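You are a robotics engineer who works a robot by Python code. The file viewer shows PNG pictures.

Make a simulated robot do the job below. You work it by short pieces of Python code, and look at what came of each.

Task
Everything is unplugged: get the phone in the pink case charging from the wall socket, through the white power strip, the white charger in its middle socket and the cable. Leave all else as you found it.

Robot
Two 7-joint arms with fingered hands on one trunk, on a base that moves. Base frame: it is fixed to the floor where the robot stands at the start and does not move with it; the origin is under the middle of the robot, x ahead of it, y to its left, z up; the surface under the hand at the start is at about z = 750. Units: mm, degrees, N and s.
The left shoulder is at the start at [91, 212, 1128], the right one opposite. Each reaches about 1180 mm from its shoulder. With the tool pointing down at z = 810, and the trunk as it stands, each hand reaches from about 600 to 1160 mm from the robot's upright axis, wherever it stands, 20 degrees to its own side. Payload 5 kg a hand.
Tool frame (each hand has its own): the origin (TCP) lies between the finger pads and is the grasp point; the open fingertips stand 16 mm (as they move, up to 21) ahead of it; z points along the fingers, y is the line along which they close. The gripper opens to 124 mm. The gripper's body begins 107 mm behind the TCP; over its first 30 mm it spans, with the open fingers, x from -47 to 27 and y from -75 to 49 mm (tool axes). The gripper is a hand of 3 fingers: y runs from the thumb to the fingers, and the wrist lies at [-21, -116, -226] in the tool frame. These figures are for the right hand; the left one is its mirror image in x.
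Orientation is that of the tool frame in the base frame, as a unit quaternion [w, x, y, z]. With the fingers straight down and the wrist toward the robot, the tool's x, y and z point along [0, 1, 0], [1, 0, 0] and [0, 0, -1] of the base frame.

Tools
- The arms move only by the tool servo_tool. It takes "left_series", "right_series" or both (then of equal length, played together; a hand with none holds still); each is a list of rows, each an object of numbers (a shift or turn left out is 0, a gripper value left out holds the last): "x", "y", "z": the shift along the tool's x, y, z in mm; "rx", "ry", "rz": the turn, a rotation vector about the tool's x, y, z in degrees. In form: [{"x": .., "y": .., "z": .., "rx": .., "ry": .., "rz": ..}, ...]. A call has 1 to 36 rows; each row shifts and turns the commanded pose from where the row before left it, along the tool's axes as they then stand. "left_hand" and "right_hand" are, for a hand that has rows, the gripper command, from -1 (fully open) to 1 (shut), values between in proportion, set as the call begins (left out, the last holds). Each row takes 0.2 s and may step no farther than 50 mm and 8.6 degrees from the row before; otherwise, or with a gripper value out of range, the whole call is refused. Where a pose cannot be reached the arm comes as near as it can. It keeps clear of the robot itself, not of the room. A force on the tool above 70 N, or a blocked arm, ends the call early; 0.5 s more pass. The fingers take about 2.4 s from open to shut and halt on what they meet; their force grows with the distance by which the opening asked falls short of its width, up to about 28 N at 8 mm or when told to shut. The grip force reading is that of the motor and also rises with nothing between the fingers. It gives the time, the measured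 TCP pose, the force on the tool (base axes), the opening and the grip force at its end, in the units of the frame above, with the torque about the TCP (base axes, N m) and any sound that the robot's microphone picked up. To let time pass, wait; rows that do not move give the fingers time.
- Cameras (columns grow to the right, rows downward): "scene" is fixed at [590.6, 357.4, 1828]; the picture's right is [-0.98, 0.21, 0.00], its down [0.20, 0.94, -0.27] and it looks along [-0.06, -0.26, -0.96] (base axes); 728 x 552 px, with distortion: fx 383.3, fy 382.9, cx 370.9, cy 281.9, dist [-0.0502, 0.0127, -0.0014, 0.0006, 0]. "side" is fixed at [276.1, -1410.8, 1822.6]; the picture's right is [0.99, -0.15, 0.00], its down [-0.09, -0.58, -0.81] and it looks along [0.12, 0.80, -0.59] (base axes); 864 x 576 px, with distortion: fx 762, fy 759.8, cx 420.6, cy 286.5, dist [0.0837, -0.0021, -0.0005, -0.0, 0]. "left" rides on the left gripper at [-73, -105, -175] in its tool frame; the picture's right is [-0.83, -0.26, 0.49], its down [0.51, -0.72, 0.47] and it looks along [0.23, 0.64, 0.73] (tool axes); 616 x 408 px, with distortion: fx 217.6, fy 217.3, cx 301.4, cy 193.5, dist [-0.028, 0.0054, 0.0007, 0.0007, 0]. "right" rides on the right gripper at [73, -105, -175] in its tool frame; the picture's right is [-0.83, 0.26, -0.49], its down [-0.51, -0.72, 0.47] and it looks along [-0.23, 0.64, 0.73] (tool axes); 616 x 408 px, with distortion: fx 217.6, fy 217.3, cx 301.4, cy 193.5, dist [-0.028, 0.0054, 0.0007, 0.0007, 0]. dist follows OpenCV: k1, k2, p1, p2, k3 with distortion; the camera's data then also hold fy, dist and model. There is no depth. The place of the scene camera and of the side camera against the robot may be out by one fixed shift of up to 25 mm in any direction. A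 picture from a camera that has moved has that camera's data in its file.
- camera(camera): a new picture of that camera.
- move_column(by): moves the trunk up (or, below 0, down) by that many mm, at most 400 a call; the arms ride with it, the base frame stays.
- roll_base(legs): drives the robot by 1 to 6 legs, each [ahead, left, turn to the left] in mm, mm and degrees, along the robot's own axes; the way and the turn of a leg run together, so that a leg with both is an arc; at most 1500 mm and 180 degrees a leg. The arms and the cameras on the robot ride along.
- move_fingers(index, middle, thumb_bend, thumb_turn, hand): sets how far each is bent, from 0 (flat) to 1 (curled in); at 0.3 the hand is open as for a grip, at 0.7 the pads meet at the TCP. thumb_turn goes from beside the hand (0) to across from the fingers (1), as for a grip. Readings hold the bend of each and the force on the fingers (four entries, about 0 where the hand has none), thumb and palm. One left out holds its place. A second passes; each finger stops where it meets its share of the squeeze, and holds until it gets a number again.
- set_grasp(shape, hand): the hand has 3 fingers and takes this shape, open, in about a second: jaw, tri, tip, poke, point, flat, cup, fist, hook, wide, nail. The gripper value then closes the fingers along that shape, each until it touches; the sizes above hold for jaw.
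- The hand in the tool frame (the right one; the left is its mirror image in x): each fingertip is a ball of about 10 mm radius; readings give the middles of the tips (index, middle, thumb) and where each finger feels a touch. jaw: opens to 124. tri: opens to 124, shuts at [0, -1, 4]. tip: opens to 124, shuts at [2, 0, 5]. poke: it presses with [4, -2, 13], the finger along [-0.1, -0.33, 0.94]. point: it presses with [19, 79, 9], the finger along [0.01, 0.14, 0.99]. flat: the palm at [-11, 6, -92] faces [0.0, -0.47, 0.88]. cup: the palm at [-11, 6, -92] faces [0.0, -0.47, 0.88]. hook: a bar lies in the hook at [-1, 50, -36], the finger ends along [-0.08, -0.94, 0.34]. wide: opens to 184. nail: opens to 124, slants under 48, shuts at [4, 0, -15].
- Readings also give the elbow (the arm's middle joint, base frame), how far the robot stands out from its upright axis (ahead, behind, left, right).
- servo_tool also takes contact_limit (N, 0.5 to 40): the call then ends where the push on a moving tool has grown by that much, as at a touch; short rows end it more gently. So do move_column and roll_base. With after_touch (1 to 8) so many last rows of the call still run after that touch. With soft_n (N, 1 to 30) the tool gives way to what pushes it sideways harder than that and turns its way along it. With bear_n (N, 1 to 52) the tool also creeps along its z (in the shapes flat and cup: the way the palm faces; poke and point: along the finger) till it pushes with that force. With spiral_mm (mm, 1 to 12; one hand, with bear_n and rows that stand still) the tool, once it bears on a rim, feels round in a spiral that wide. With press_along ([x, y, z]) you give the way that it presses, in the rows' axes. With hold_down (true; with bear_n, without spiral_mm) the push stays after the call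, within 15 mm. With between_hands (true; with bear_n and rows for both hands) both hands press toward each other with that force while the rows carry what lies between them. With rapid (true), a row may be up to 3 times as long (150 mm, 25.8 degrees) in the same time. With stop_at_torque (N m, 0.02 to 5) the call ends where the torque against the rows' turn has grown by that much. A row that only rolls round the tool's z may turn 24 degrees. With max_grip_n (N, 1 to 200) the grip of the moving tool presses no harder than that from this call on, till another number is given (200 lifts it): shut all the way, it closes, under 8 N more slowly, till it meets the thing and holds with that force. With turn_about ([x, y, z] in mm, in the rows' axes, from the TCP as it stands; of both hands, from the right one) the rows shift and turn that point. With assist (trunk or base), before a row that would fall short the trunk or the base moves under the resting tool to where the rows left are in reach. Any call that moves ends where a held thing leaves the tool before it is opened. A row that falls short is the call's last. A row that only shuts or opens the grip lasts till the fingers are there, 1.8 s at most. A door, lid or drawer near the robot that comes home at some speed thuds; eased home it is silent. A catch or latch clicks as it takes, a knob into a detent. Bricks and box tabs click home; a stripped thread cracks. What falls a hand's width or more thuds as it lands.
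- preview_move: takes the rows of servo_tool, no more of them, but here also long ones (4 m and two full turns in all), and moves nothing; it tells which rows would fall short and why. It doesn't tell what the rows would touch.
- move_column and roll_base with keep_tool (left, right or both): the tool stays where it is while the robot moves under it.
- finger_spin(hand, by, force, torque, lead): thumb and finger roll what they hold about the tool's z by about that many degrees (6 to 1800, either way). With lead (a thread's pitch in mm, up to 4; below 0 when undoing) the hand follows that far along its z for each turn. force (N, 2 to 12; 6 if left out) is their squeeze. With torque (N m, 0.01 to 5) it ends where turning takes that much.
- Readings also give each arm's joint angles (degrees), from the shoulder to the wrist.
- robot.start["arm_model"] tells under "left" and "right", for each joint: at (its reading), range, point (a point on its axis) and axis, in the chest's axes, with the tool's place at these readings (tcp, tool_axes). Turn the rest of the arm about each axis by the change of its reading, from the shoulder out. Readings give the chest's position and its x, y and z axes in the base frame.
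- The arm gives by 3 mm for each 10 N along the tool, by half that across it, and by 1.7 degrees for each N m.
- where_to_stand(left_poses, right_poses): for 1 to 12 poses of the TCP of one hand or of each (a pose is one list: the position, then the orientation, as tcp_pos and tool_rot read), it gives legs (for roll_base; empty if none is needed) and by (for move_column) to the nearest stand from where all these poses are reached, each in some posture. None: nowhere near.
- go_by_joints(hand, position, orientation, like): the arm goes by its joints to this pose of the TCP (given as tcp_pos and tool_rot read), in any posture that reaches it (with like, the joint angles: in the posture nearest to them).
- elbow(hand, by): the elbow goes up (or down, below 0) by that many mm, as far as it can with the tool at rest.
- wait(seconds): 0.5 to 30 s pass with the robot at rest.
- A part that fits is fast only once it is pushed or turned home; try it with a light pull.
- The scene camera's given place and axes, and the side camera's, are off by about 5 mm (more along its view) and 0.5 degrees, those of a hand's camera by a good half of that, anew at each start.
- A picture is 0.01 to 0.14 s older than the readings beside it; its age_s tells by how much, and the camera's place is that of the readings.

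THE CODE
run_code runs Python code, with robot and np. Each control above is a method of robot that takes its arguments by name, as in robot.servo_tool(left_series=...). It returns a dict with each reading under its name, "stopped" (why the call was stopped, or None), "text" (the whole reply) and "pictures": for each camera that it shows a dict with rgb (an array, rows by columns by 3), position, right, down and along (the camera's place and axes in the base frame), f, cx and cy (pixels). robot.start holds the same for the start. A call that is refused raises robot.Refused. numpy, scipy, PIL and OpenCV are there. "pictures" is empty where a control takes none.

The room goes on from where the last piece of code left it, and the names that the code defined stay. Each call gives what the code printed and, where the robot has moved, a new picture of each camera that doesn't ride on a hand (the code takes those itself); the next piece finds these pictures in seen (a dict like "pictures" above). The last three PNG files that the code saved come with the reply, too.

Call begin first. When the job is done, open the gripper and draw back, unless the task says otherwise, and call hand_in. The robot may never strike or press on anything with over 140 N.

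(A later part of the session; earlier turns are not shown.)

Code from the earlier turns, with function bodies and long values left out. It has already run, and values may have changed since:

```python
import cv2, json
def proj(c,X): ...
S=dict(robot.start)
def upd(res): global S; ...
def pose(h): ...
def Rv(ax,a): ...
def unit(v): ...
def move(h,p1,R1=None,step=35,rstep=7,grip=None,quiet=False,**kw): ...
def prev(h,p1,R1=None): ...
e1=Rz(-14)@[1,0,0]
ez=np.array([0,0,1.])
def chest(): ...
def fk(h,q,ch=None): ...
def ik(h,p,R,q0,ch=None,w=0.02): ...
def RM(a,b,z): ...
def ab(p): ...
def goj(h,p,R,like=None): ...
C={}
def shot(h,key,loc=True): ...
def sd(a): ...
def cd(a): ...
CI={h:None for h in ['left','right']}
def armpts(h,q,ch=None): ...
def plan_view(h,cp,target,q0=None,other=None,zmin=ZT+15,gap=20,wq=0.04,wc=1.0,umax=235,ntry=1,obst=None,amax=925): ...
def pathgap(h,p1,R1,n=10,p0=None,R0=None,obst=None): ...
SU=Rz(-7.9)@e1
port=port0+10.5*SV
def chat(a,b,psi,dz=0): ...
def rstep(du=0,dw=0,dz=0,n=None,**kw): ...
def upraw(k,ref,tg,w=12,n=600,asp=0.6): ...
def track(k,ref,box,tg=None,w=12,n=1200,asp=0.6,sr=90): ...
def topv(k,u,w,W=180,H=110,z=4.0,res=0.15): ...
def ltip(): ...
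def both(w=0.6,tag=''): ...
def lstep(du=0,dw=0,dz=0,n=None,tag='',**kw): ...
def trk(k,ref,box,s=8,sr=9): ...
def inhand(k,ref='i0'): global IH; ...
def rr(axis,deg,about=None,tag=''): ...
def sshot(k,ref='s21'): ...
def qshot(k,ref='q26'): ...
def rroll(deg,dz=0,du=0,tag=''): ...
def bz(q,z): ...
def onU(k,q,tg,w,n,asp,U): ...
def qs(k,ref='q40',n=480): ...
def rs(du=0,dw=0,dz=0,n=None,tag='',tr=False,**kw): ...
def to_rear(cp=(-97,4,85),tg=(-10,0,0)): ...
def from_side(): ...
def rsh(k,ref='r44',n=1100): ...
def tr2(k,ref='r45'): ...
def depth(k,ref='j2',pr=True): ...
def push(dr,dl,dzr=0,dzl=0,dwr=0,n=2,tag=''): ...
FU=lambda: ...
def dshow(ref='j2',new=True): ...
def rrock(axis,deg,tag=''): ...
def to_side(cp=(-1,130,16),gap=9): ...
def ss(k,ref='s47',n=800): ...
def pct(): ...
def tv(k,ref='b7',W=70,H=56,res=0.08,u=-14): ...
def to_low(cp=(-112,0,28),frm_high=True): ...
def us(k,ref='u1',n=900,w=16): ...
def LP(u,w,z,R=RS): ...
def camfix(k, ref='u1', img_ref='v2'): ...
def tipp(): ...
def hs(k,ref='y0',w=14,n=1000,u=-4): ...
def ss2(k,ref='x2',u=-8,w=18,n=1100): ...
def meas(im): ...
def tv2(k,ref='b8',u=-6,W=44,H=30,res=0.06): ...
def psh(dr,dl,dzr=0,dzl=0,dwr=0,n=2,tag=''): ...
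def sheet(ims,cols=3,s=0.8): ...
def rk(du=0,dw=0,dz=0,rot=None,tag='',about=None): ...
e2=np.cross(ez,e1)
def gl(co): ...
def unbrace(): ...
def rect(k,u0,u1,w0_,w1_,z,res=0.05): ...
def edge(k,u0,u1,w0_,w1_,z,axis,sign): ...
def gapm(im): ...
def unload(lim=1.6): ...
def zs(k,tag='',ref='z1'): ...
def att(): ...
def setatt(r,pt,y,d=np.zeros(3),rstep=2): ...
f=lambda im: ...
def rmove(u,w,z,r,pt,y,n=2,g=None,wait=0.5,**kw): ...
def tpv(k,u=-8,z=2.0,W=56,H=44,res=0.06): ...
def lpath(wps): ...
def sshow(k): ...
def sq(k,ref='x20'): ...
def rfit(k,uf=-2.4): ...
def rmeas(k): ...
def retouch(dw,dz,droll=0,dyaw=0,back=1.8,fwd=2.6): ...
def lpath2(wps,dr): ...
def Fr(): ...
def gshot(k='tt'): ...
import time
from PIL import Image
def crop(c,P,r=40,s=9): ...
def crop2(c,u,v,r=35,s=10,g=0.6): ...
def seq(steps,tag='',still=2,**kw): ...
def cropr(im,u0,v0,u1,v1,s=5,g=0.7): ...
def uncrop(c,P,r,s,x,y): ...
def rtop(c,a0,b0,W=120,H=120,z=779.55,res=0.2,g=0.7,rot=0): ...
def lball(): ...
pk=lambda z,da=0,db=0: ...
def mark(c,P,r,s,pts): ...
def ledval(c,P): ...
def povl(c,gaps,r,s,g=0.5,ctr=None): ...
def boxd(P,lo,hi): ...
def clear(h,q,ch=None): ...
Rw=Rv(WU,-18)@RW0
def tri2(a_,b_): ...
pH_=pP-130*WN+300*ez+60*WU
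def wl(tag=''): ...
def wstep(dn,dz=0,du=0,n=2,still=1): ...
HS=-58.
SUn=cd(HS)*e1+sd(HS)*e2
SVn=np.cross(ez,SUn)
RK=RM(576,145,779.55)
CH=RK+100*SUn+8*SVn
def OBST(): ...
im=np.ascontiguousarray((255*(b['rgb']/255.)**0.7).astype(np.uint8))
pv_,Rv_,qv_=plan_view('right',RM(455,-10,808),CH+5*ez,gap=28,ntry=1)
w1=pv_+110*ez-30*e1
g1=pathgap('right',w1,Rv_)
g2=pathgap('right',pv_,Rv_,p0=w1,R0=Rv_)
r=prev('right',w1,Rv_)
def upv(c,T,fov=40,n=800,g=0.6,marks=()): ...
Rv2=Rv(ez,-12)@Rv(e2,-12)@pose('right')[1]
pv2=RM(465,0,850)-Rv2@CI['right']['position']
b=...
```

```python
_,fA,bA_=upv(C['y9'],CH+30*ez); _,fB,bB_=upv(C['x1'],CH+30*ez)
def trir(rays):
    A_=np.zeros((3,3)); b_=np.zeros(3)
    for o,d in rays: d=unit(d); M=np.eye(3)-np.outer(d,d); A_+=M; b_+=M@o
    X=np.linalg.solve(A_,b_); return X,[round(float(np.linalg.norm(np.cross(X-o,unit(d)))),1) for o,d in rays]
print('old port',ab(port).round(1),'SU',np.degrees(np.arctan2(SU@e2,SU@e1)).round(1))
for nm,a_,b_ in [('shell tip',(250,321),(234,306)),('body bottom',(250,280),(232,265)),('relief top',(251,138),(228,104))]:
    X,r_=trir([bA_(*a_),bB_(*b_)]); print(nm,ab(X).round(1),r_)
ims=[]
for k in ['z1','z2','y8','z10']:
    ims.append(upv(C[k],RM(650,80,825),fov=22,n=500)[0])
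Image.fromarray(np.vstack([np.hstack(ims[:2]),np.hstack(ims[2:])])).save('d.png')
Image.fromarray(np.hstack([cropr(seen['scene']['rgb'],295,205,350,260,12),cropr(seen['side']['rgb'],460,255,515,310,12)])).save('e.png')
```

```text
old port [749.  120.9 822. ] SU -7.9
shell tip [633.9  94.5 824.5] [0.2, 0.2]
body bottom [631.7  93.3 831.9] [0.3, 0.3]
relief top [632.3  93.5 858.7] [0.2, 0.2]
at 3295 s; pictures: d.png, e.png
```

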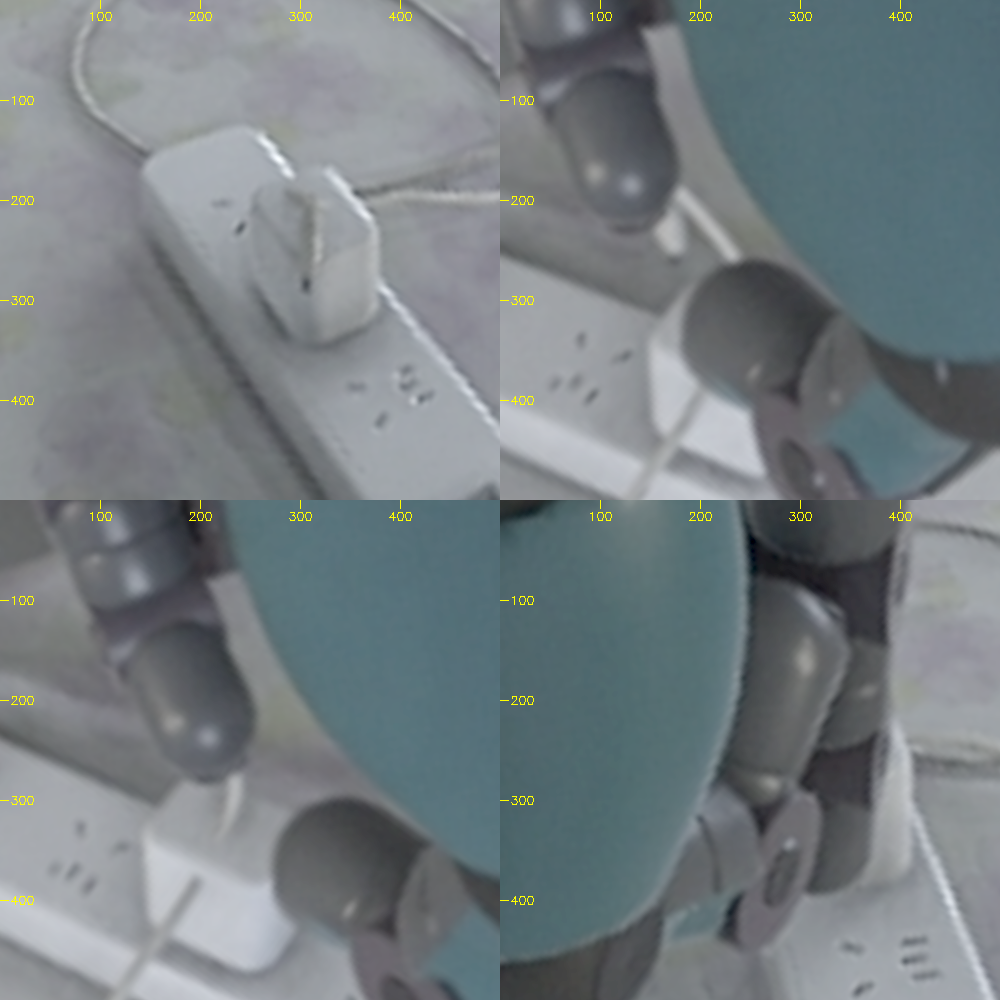

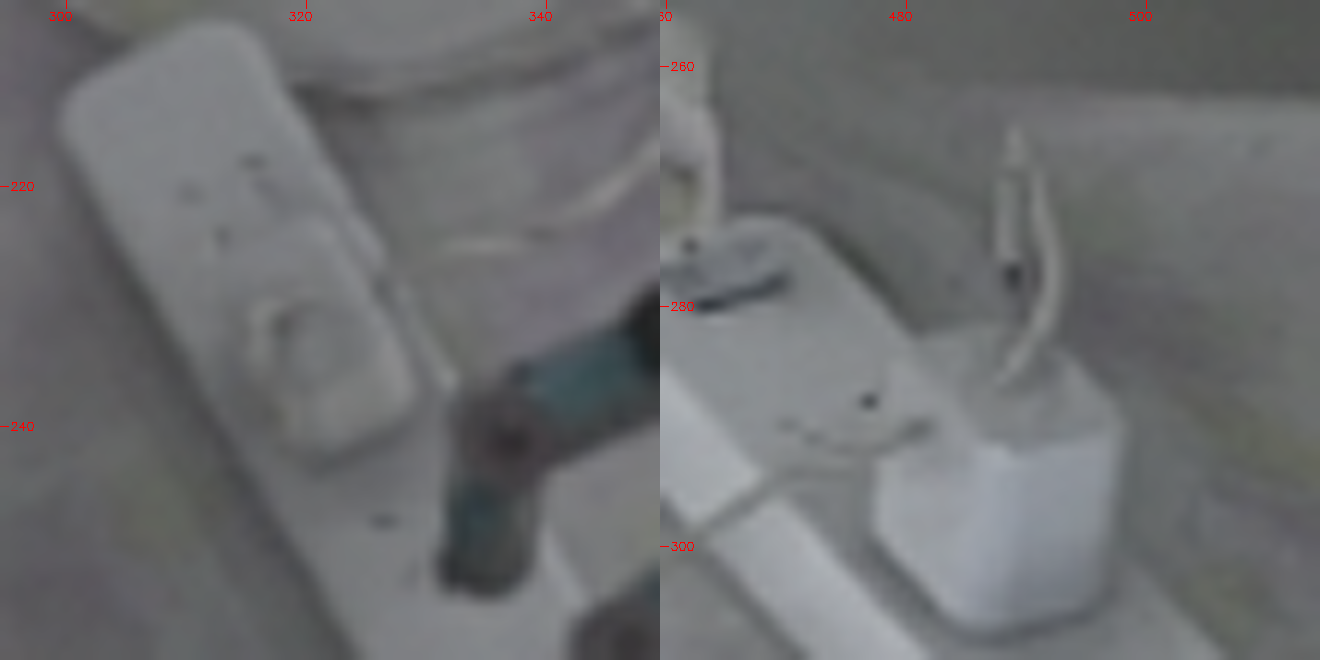

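```python
ks=['v9','v9r','w8','w8r','w12','w12r','w16','w16r','w15']
def lab(k):
    im=np.ascontiguousarray((255*(C[k]['rgb']/255.)**0.7).astype(np.uint8)); cv2.putText(im,k,(10,30),0,1,(255,255,0),2); return im
Image.fromarray(np.vstack([np.hstack([lab(k) for k in ks[i:i+3]]) for i in (0,3,6)])).save('d.png')
for k in ks: print(k,C[k]['hand'],ab(C[k]['tcp']).round(),'x',ab(C[k]['R'][:,0]).round(2),'y',ab(C[k]['R'][:,1]).round(2),'z',ab(C[k]['R'][:,2]).round(2),'cam',ab(C[k]['position']).round())
```

```text
v9 left [ 634. -495.  807.] x [-0.36  0.72  0.59] y [ 0.77 -0.13  0.63] z [ 0.53  0.68 -0.51] cam [ 490. -656.  784.]
v9r right [ 662. -231. 1041.] x [-0.    0.82  0.58] y [ 1.  0. -0.] z [-0.    0.58 -0.82] cam [ 558. -275. 1222.]
w8 left [ 739.  -71. 1080.] x [-0.6   0.05  0.8 ] y [-0.73 -0.46 -0.51] z [ 0.34 -0.88  0.32] cam [ 798.  125. 1018.]
w8r right [ 819.  -42. 1036.] x [-1.   -0.03 -0.04] y [-0.05  0.12  0.99] z [-0.02  0.99 -0.12] cam [ 759. -230.  949.]
w12 left [ 740.  -71. 1080.] x [-0.6   0.05  0.8 ] y [-0.73 -0.46 -0.51] z [ 0.34 -0.88  0.32] cam [ 798.  125. 1018.]
w12r right [ 794.    8. 1034.] x [-1.   -0.09 -0.03] y [-0.05  0.16  0.99] z [-0.08  0.98 -0.16] cam [ 745. -184.  955.]
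w16 left [ 711.   29. 1040.] x [-0.6   0.06  0.8 ] y [-0.72 -0.46 -0.51] z [ 0.34 -0.89  0.32] cam [771. 225. 978.]
w16r right [ 794.    8. 1034.] x [-1.   -0.09 -0.03] y [-0.05  0.15  0.99] z [-0.08  0.98 -0.16] cam [ 745. -184.  955.]
w15 left [ 717.  -29. 1066.] x [-0.6   0.05  0.8 ] y [-0.73 -0.46 -0.51] z [ 0.34 -0.88  0.32] cam [ 775.  165. 1003.]
at 3295 s; pictures: d.png
```

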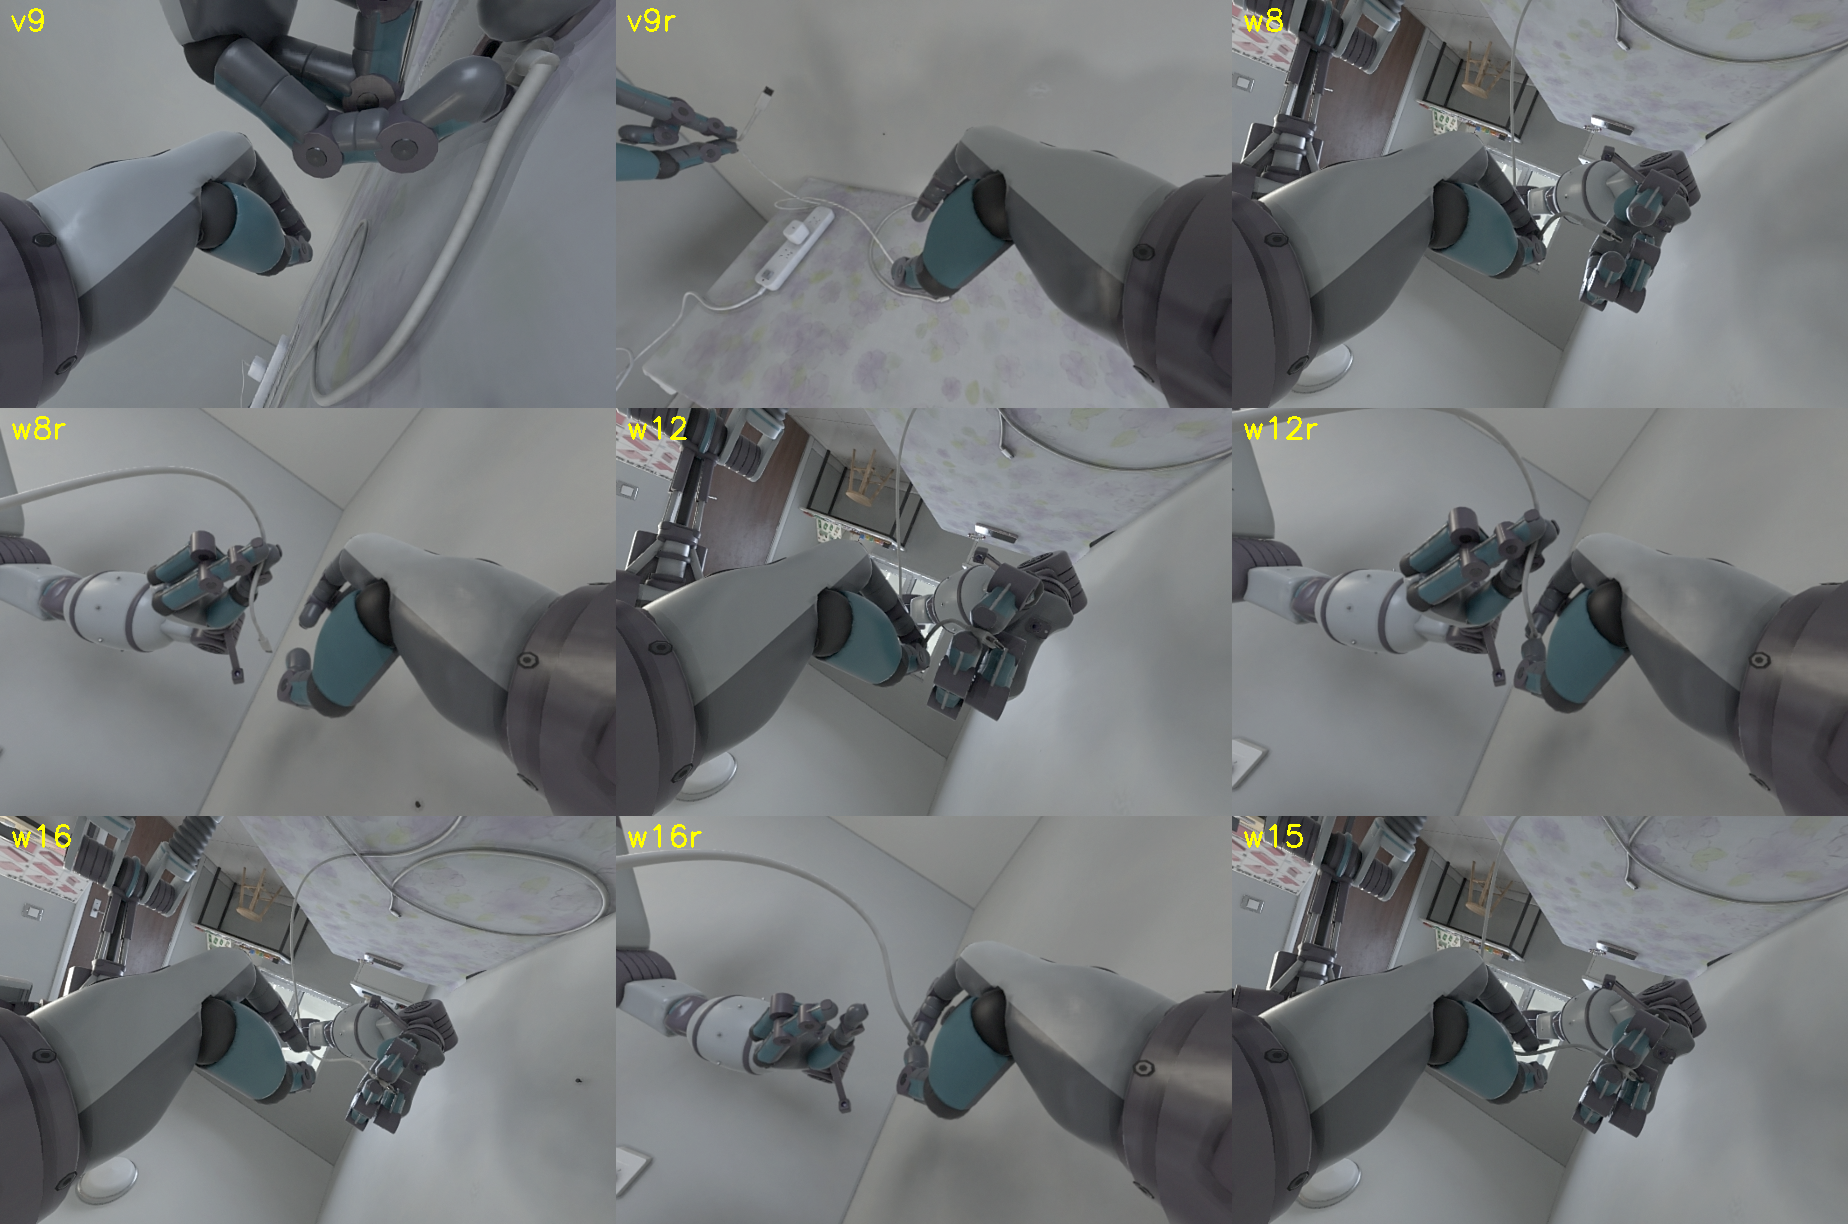

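```python
ks=['h0','h0r','j4','k4','k4r','m3','m3r','n2','o3']
Image.fromarray(np.vstack([np.hstack([lab(k) for k in ks[i:i+3]]) for i in (0,3,6)])).save('d.png')
kk=list(C.keys()); i0=kk.index('e0')
for k in kk[i0:i0+85:2]:
    c_=C[k]
    if 'tcp' in c_: print(k,c_['hand'][0],ab(c_['tcp']-port).round().astype(int),'x',ab(c_['R'][:,0]).round(1),'z',ab(c_['R'][:,2]).round(1),'cam',ab(c_['position']-port).round().astype(int))
```

```text
e0 l [112  96 -33] x [0.2 0.9 0.3] z [ 0.6  0.1 -0.8] cam [-88  37  24]
e2 l [111  96 -33] x [0.2 0.9 0.3] z [ 0.6  0.1 -0.8] cam [-89  37  24]
f0 l [112  96 -33] x [0.2 0.9 0.3] z [ 0.6  0.1 -0.8] cam [-88  37  24]
f2 l [112  96 -33] x [0.2 0.9 0.3] z [ 0.6  0.1 -0.8] cam [-88  37  24]
f4 l [112  96 -33] x [0.2 0.9 0.3] z [ 0.6  0.1 -0.8] cam [-89  37  24]
g0 l [112  96 -33] x [0.2 0.9 0.3] z [ 0.6  0.1 -0.8] cam [-89  37  24]
g2 l [112  96 -33] x [0.2 0.9 0.3] z [ 0.6  0.1 -0.8] cam [-89  37  24]
g4 l [112  96 -33] x [0.2 0.9 0.3] z [ 0.6  0.1 -0.8] cam [-89  37  24]
h0 l [112  96 -33] x [0.2 0.9 0.3] z [ 0.6  0.1 -0.8] cam [-89  37  24]
h1 l [112  96 -33] x [0.2 0.9 0.3] z [ 0.6  0.1 -0.8] cam [-89  37  24]
h3 l [112  96 -33] x [0.2 0.9 0.3] z [ 0.6  0.1 -0.8] cam [-89  37  24]
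i0 r [-171 -785  -74] x [-1.   0.2  0.1] z [-0.1 -0.2 -1. ] cam [-230 -845  122]
i2 r [-172 -786  -75] x [-1.   0.2  0.1] z [-0.1 -0.2 -1. ] cam [-232 -846  123]
i4 l [112  96 -33] x [0.2 0.9 0.3] z [ 0.6  0.1 -0.8] cam [-89  37  24]
j0 r [-168 -780  -73] x [-1.   0.   0.2] z [-0.2  0.1 -1. ] cam [-209 -907   97]
j2 r [-167 -782  -73] x [-1.   0.1  0.2] z [-0.2  0.1 -1. ] cam [-211 -906   95]
j4 r [-170 -783  -74] x [-1.   0.2  0.1] z [-0.   0.1 -1. ] cam [-251 -883   96]
k1 r [-176 -785  -43] x [-0.6  0.1 -0.8] z [ 0.8 -0.1 -0.6] cam [-367 -870   11]
k3 r [-172 -782  -57] x [-0.6  0.1 -0.8] z [ 0.8 -0.1 -0.6] cam [-361 -866   -3]
k4r r [3 5 2] x [0.3 0.5 0.8] z [ 0.2  0.8 -0.5] cam [-117  -70  161]
k6 r [-171 -782  -44] x [-0.5  0.1 -0.9] z [ 0.8 -0.2 -0.5] cam [-377 -841  -19]
m0r r [4 5 2] x [0.3 0.5 0.8] z [ 0.2  0.8 -0.5] cam [-116  -70  161]
m1r r [4 5 2] x [0.3 0.5 0.8] z [ 0.2  0.8 -0.5] cam [-116  -70  161]
m2r r [3 5 0] x [0.3 0.5 0.8] z [ 0.2  0.8 -0.5] cam [-117  -70  161]
m3r r [ 3  4 -1] x [0.3 0.5 0.8] z [ 0.2  0.8 -0.5] cam [-117  -70  161]
m4r r [ 3  4 -1] x [0.3 0.5 0.8] z [ 0.2  0.8 -0.5] cam [-117  -71  161]
m5r r [ 1 -6  3] x [0.3 0.5 0.8] z [ 0.2  0.8 -0.5] cam [-119  -82  163]
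n1 r [ -3 -52   5] x [0.3 0.5 0.8] z [ 0.2  0.8 -0.5] cam [-125 -126  164]
n2l l [-2  2 40] x [ 0.   0.3 -1. ] z [-0.1 -1.  -0.3] cam [-81 164 158]
o1 r [ -8 -72   4] x [0.3 0.5 0.8] z [ 0.2  0.8 -0.5] cam [-128 -148  164]
o3 r [ -8 -72   5] x [0.3 0.5 0.8] z [ 0.2  0.8 -0.5] cam [-128 -148  164]
o5 r [ -8 -72   5] x [0.3 0.5 0.8] z [ 0.2  0.8 -0.5] cam [-128 -150  164]
p0 r [ -7 -73   6] x [0.3 0.5 0.8] z [ 0.2  0.8 -0.5] cam [-128 -150  164]
q0r r [ -7 -73   6] x [0.3 0.5 0.8] z [ 0.2  0.8 -0.5] cam [-128 -150  164]
r2 r [-175 -782  -71] x [-1.   0.1  0.1] z [-0.1  0.2 -1. ] cam [-244 -907   89]
t1_ r [133 -99 -28] x [-0.2  1.   0.1] z [ 0.7  0.2 -0.7] cam [-70 -76  28]
u0l l [-1  1 44] x [ 0.   0.3 -1. ] z [-0.1 -1.  -0.3] cam [-82 160 163]
u5 l [-115 -616  -15] x [-0.4  0.7  0.6] z [ 0.5  0.7 -0.5] cam [-259 -777  -38]
u7 l [-115 -616  -15] x [-0.4  0.7  0.6] z [ 0.5  0.7 -0.5] cam [-259 -777  -38]
v1_ r [135 -98 -29] x [-0.2  1.   0.1] z [ 0.7  0.2 -0.7] cam [-71 -79  29]
w0_ r [135 -98 -29] x [-0.2  1.   0.1] z [ 0.7  0.2 -0.7] cam [-71 -79  29]
w2_ r [135 -98 -29] x [-0.2  1.   0.1] z [ 0.7  0.2 -0.7] cam [-71 -79  29]
x0_ r [135 -98 -29] x [-0.2  1.   0.1] z [ 0.7  0.2 -0.7] cam [-71 -79  29]
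at 3295 s; pictures: d.png
```

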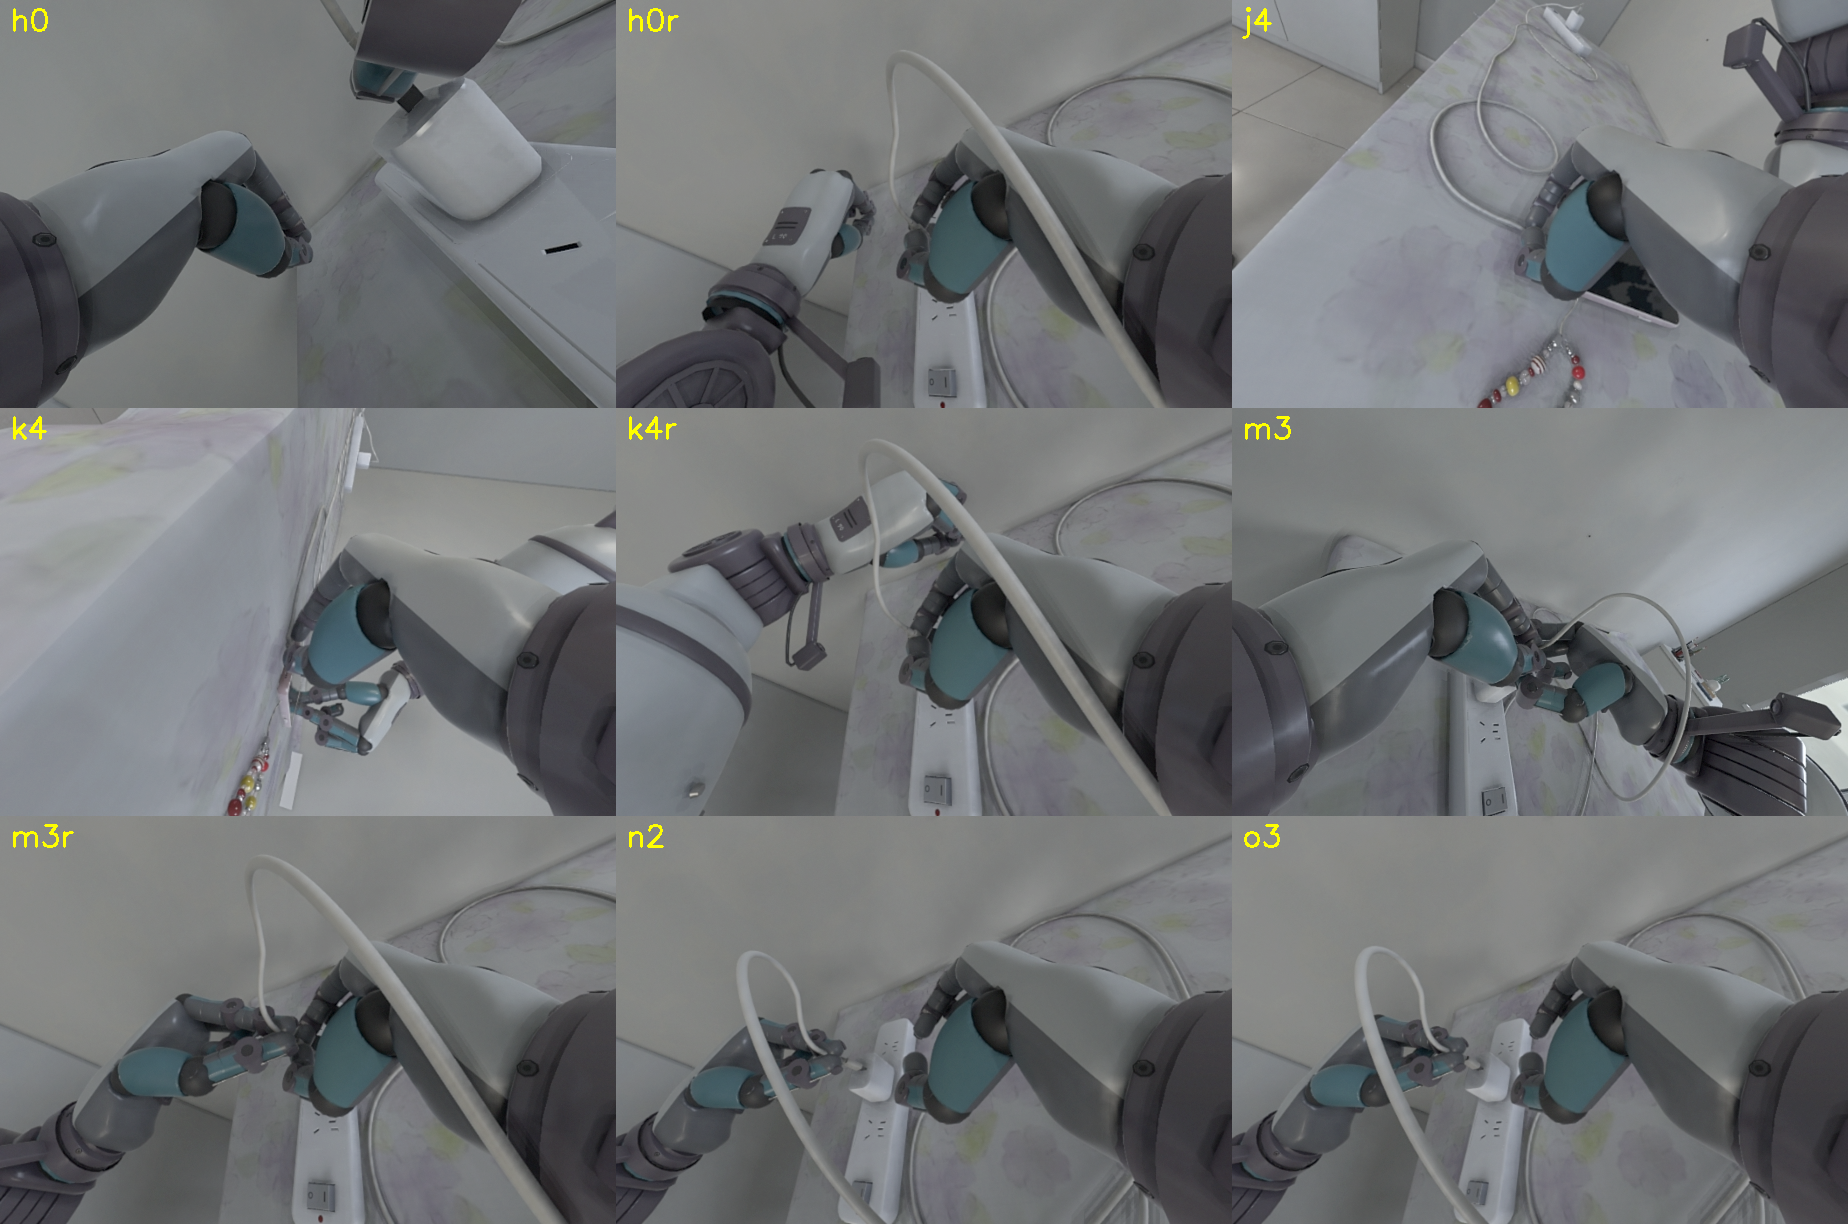

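```python
PG=RM(632.5,93.5,845)
def RG(head,tilt): # left hand, pinch axis (y) along head, fingers leaning by tilt, wrist side = head+90
    y=cd(head)*e1+sd(head)*e2; s_=np.cross(ez,y); z=-cd(tilt)*ez-sd(tilt)*s_; return np.stack([np.cross(y,z),y,z],1)
p,R=pose('right'); move('right',p-70*e1-20*e2,R,step=30,quiet=True)
qL_=np.array([88.8,57.6,-73.5,91.3,135.1,-78.1,-76.4])
for hd,tl,P_ in [(5,22,PG+20*e2+150*ez),(5,22,PG),(-58,22,CH+62*ez),(5,10,PG),(-58,10,CH+62*ez)]:
    q,e=ik('left',P_,RG(hd,tl),qL_); print(hd,tl,q.round(),round(e,1),clear('left',q))
```

```text
5 22 [ 72.  85. -68. 137.  47. -47.  79.] 0.0 {'cab': np.float64(433.0), 'tab': np.float64(213.0), 'wall': np.float64(162.0), 'spray': np.float64(271.0), 'el': array([ 218.,  533., 1273.])}
5 22 [ 117.   68. -147.  127.  164.   35.  -41.] 40.6 {'cab': np.float64(466.0), 'tab': np.float64(47.0), 'wall': np.float64(198.0), 'spray': np.float64(394.0), 'el': array([ 344.,  497., 1307.])}
-58 22 [ 80.  66. -87. 107. 110. -43. -29.] 0.0 {'cab': np.float64(439.0), 'tab': np.float64(60.0), 'wall': np.float64(212.0), 'spray': np.float64(343.0), 'el': array([ 344.,  483., 1199.])}
5 10 [ 115.   66. -147.  130.  164.   48.  -48.] 72.7 {'cab': np.float64(460.0), 'tab': np.float64(38.0), 'wall': np.float64(207.0), 'spray': np.float64(405.0), 'el': array([ 361.,  488., 1300.])}
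-58 10 [ 74.  68. -80. 114.  89. -40. -18.] 0.0 {'cab': np.float64(427.0), 'tab': np.float64(60.0), 'wall': np.float64(205.0), 'spray': np.float64(320.0), 'el': array([ 323.,  490., 1193.])}
at 3296 s; pictures: scene, side
```

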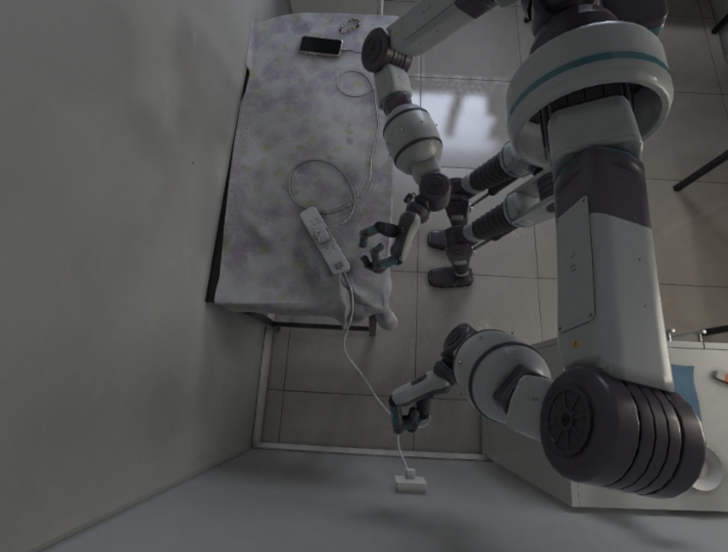

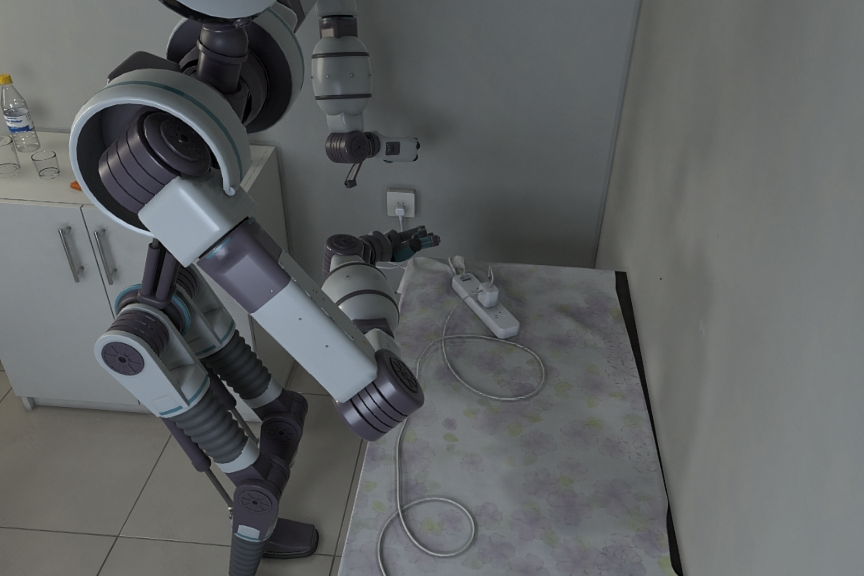

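```python
b0=list(S['robot x, y, heading']); ch0=chest()
for a_,b_,psi in [(0,-130,-14),(-60,-130,-14),(-60,-60,-14),(-60,-100,0)]:
    ch=chat(a_,b_,psi,0); q=np.array([72,70,-68,110,60,-45,50.]); out=[]
    for hd,tl,P_ in [(5,22,PG+20*e2+120*ez),(5,22,PG),(-26,22,PG+60*ez),(-58,22,CH+62*ez)]:
        q,e=ik('left',P_,RG(hd,tl),q,ch); out.append((q.round().astype(int).tolist(),round(float(e))))
    print((a_,b_,psi),out,clear('left',q,ch))
qm=np.array([50,106,-62,110,146,20,-86.]); pm_,Rm_=fk('left',qm)[:2]
goj('left',pm_,Rm_,like=qm)
```

```text
(0, -130, -14) [([70, 71, -64, 124, 48, -50, 72], 0), ([61, 65, -67, 117, 34, -44, 77], 0), ([65, 65, -61, 110, 80, -43, 18], 0), ([64, 53, -59, 93, 100, -60, -28], 0)] {'cab': np.float64(334.0), 'tab': np.float64(60.0), 'wall': np.float64(254.0), 'spray': np.float64(275.0), 'el': array([ 284.,  441., 1100.])}
(-60, -130, -14) [([73, 66, -65, 115, 52, -51, 67], 0), ([65, 60, -67, 109, 40, -44, 71], 0), ([67, 59, -59, 101, 83, -47, 12], 0), ([67, 46, -57, 83, 100, -65, -31], 0)] {'cab': np.float64(310.0), 'tab': np.float64(60.0), 'wall': np.float64(291.0), 'spray': np.float64(273.0), 'el': array([ 263.,  404., 1087.])}
(-60, -60, -14) [([73, 59, -65, 117, 46, -57, 73], 0), ([65, 54, -68, 110, 34, -50, 76], 0), ([70, 54, -63, 104, 75, -47, 22], 0), ([69, 42, -59, 85, 96, -62, -25], 0)] {'cab': np.float64(317.0), 'tab': np.float64(60.0), 'wall': np.float64(249.0), 'spray': np.float64(266.0), 'el': array([ 285.,  446., 1077.])}
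(-60, -100, 0) [([79, 45, -69, 108, 51, -57, 62], 0), ([71, 41, -72, 102, 41, -49, 64], 0), ([75, 39, -65, 94, 78, -53, 11], 0), ([74, 26, -62, 73, 95, -69, -32], 0)] {'cab': np.float64(287.0), 'tab': np.float64(60.0), 'wall': np.float64(314.0), 'spray': np.float64(274.0), 'el': array([ 252.,  381., 1066.])}
left t 3299.5 p [ 814.4  380.2 1037.8] y [ 0.73 -0.59  0.36] z [ 0.63  0.35 -0.7 ] F [-0.1, -0.7, -1.1] w 0.0 g 0.1 J [44.2, 106.8, -58.0, 109.9, 142.8, 21.1, -81.5] el [244.6, 482.9, 1418.9] stop None
at 3300 s; pictures: scene, side
```

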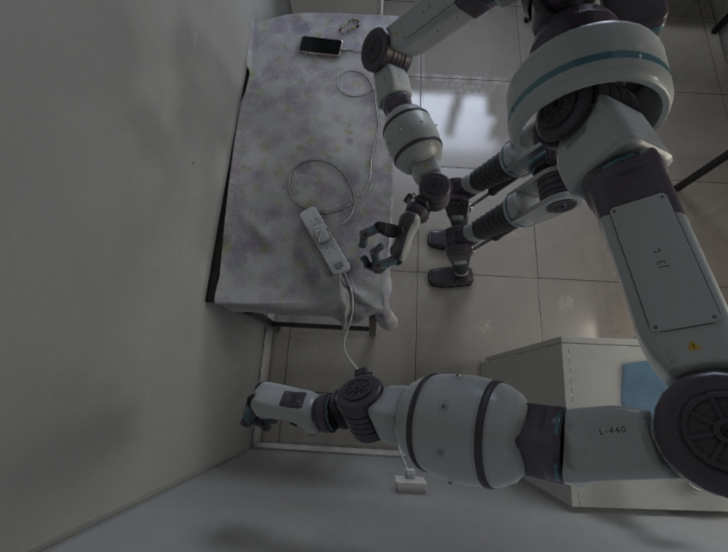

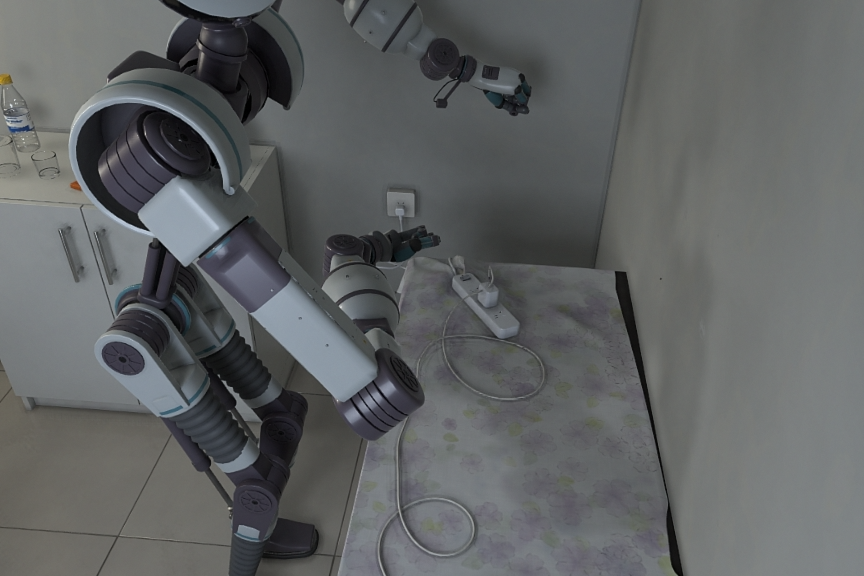

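```python
r=upd(robot.roll_base(legs=[[-130.,0,0]])); print(S['robot x, y, heading'],r['stopped'])
upd(robot.set_grasp(shape='tip',hand='left'))
R5=RG(5,22); pU=RM(660,200,1040); qU,e=ik('left',pU,R5,[72,68,-65,118,50,-50,68]); print(qU.round(),e)
q1=np.array(S['left_joint angles']); qm2=(q1+qU)/2+np.array([5,15,0,0,0,0,0])
for seg in ([q1,qm2],[qm2,qU]):
    print([(ab(fk('left',seg[0]+(seg[1]-seg[0])*t)[0]).round().astype(int).tolist(),int(clear('left',seg[0]+(seg[1]-seg[0])*t)['tab'])) for t in (0.25,0.5,0.75,1)])
print([(ab(fk('left',q1+(qU-q1)*t)[0]).round().astype(int).tolist(),int(clear('left',q1+(qU-q1)*t)['tab'])) for t in (0.2,0.4,0.6,0.8,1)])
print(ab(pose('right')[0]).round())
```

```text
[-71.5, -135.4, -14.8] None
[ 76.  76. -61. 112.  70. -49.  51.] 0.0057491627887319326
[([582, 523, 1062], 362), ([585, 489, 1084], 361), ([581, 466, 1103], 366), ([573, 456, 1121], 378)]
[([593, 385, 1084], 318), ([612, 319, 1059], 279), ([634, 258, 1044], 262), ([660, 200, 1040], 258)]
[([598, 446, 1018], 282), ([607, 345, 1010], 235), ([612, 273, 1009], 227), ([627, 226, 1017], 235), ([660, 200, 1040], 258)]
[387. 151. 894.]
at 3303 s; pictures: scene, side
```

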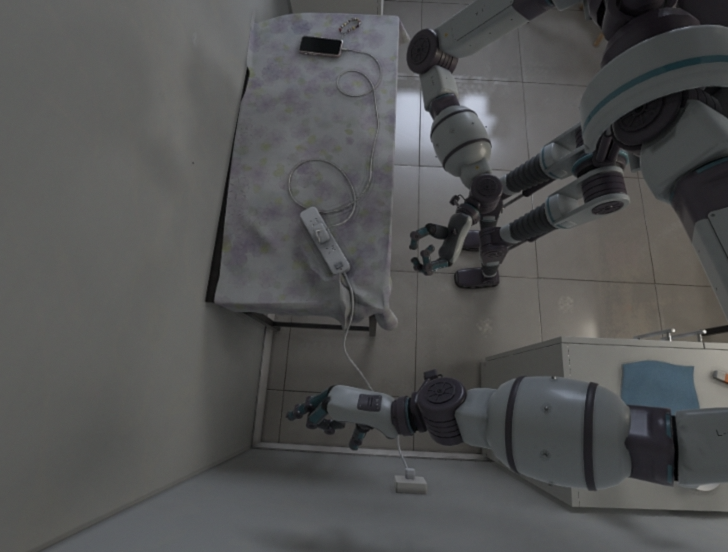

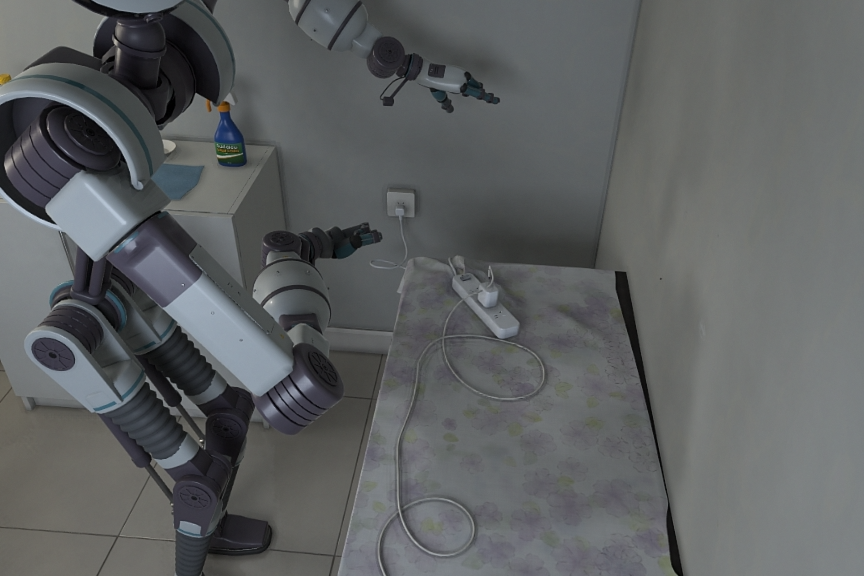

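```python
goj('left',pU,R5,like=qU)
move('left',PG+55*e2+45*ez+5*e1,R5,step=35,grip=0.52,quiet=True); print(S['stopped'],S['left_joint angles'],S['left_width'],S['left_fingertips'])
a=shot('left','g_1',loc=False)
im,fw,bk=upv(a,RM(635,78,830),fov=26,n=900); 
for X in [RM(632.5,93.5,824.5),RM(632.5,93.5,858.7),CH+42.5*ez]:
    q=fw(X)[0]; cv2.drawMarker(im,(int(q[0]),int(q[1])),(255,0,0),cv2.MARKER_CROSS,10,1)
Image.fromarray(im).save('d.png')
PT0=CH+42.5*ez
qg1,_=ik('left',PG,R5,S['left_joint angles']); qg2,_=ik('left',PT0+20*ez,RG(-58,22),[65,50,-58,88,100,-62,-30])
A1=armpts('left',qg1)[2:]; A2=armpts('left',qg2)[2:]
def OBST():
    P=[RK+s*SUn-15*ez for s in range(0,200,20)]+[CH+20*ez]+[RM(*x) for x in [(610,50,812),(590,38,795),(572,20,770),(560,-5,755)]]
    return np.array(P),np.r_[[32]*10,32,[8]*4]
t0=time.time(); VW={}
for nm,cp in [('A',PT0-110*SVn+30*ez),('B',PT0+110*SUn+30*ez),('M',PT0+115*(cd(-110)*e1+sd(-110)*e2)+35*ez)]:
    VW[nm]=plan_view('right',cp,PT0+5*ez,other=(np.vstack([A1[0],A2[0]]),np.r_[A1[1],A2[1]]),gap=15,ntry=5,wq=0.02); print('  ',nm,'x',ab(VW[nm][1][:,0]).round(1),'z',ab(VW[nm][1][:,2]).round(1),round(time.time()-t0))
print(S['right_joint angles'])
```

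```text
left t 3306.2 p [ 689.1   34.6 1040.3] y [ 0.99 -0.16  0.  ] z [-0.06 -0.37 -0.93] F [-0.6, 0.7, 0.4] w 120.8 g 0.1 J [73.8, 75.1, -57.5, 111.8, 69.8, -49.8, 50.8] el [270.6, 461.8, 1238.6] stop None
None [63.2, 69.7, -62.6, 112.2, 49.5, -41.6, 64.0] 35.8 [[-2.3, 26.8, 4.5], [13.3, -3.6, -57.0], [0.6, -29.7, 3.8]]
right cost 1 camerr [-0. -0.  0.] tcp [581. 215. 878.] q [  71.   10. -100.   87.  -65.  -24.  -40.] gap 15 zmin 789 el [ 380. -411. 1008.] uv [ 97. 102.]
   A x [ 0.8 -0.4 -0.3] z [0.5 0.7 0.5] 1
right cost 4 camerr [-0. -0.  0.] tcp [527. 101. 819.] q [ 84.  13. -98.  69. -42.  67. -48.] gap 15 zmin 774 el [ 434. -434. 1097.] uv [219. 255.]
   B x [ 0.7  0.2 -0.7] z [-0.3  1.  -0.1] 3
right cost 1 camerr [-0. -0.  0.] tcp [543. 162. 837.] q [  80.   18. -101.   90.  -46.   14.  -38.] gap 15 zmin 778 el [ 411. -478. 1073.] uv [145. 226.]
   M x [ 0.8 -0.2 -0.6] z [0.3 0.9 0.1] 4
[62.7, 12.2, -106.7, 115.7, -44.0, -60.0, -30.4]
at 3308 s; pictures: scene, side, d.png
```

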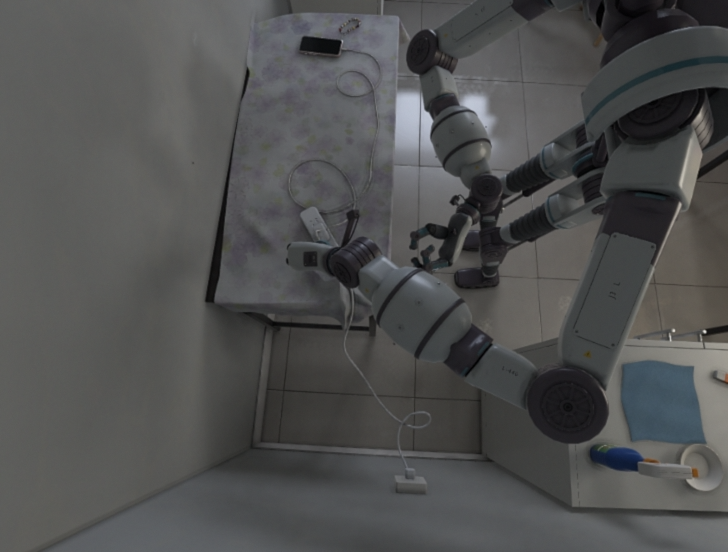

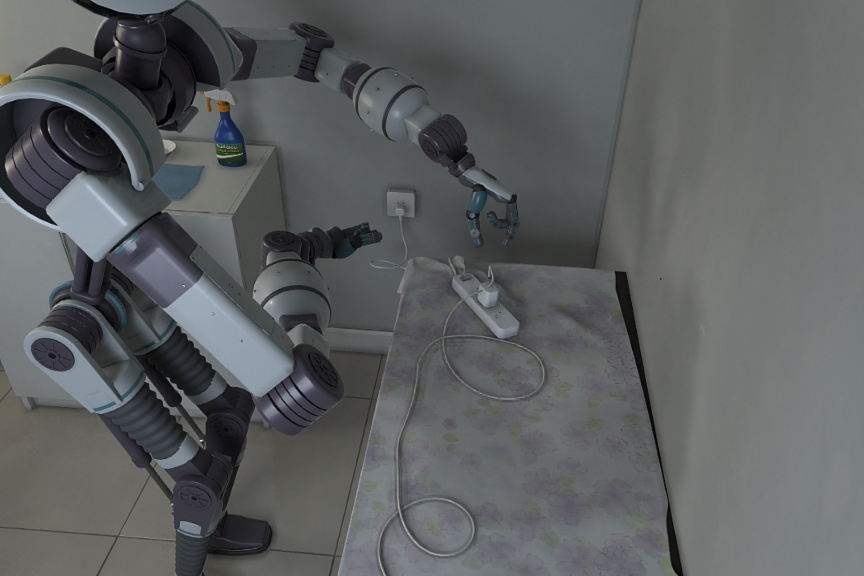

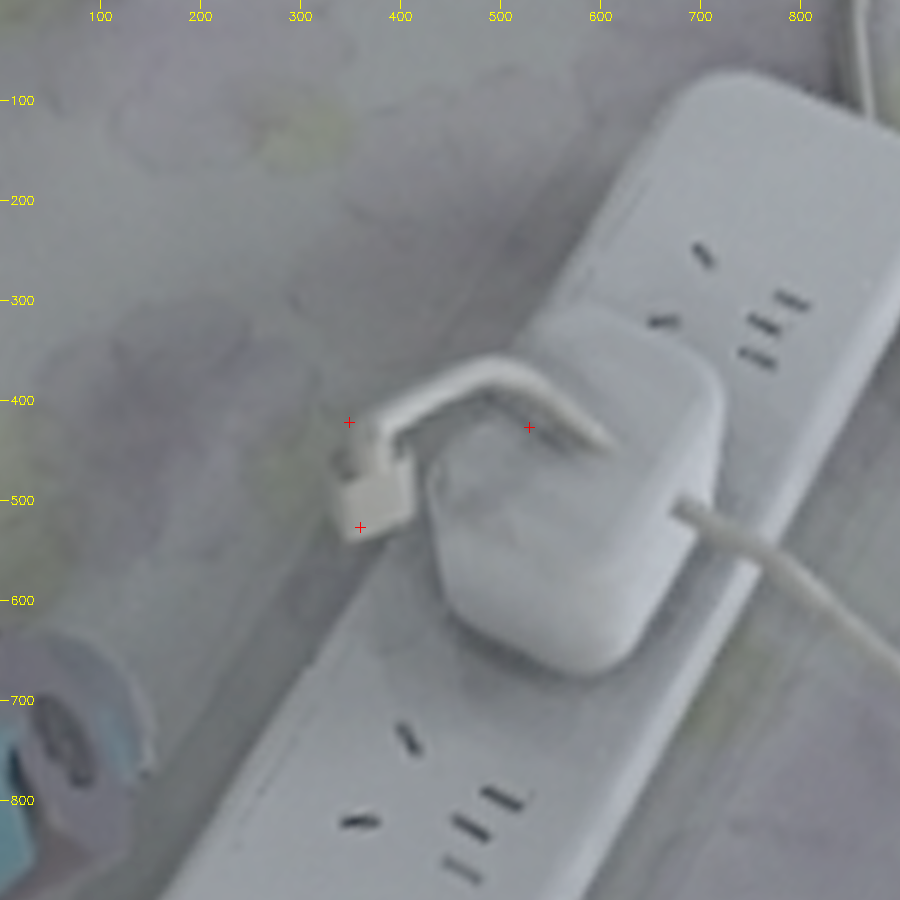

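```python
TPIN=np.array([-1.5,-1.4,3.8])
move('left',PG-R5@TPIN-42*R5[:,2],R5,step=25,grip=0.68,quiet=True); print(S['left_width'],S['left_fingertips'])
pA_,RA_,qA_=VW['A']; w1=pA_-70*e1+25*ez
g1=pathgap('right',w1,RA_); g2=pathgap('right',pA_,RA_,p0=w1,R0=RA_)
if g1>10 and g2>10:
    move('right',w1,RA_,step=35,rstep=8,quiet=True); move('right',pA_,RA_,step=25,quiet=True); print(S['stopped'],S['right_joint angles'],clear('right',np.array(S['right_joint angles'])),S['right_ft_force'])
a=shot('left','g_2',loc=False); b=shot('right','g_2r',loc=False)
def ltips():
    p,R=pose('left'); return [p+R@np.array(S['left_fingertips'][i],float) for i in (0,2)]
def vw(c,T,fov,n=800,pts=(),g=0.6):
    im,fw,bk=upv(c,T,fov=fov,n=n,g=g)
    for X in pts:
        q=fw(X)[0]; cv2.drawMarker(im,(int(q[0]),int(q[1])),(255,0,0),cv2.MARKER_CROSS,10,1)
    return im,fw,bk
pts=[RM(632.5,93.5,824.5),RM(632.5,93.5,858.7)]+ltips()
i1,f1_,b1_=vw(a,PG,24,pts=pts); i2,f2_,b2_=vw(b,RM(634,80,845),44,pts=pts)
Image.fromarray(np.hstack([i1,i2])).save('d.png')
```

```text
23.2 [[-2.6, 16.3, 4.0], [12.9, -5.1, -57.8], [-0.4, -19.6, 2.1]]
path gap 67 zmin 814 amax 533 rot 48
path gap 15 zmin 789 amax 603 rot 0
None [80.5, 7.1, -112.7, 86.5, -63.6, -33.3, -29.9] {'cab': np.float64(522.0), 'tab': np.float64(29.0), 'wall': np.float64(525.0), 'spray': np.float64(651.0), 'el': array([ 421., -391., 1067.])} [0.2, 0.5, -0.4]
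at 3312 s; pictures: scene, side, d.png
```

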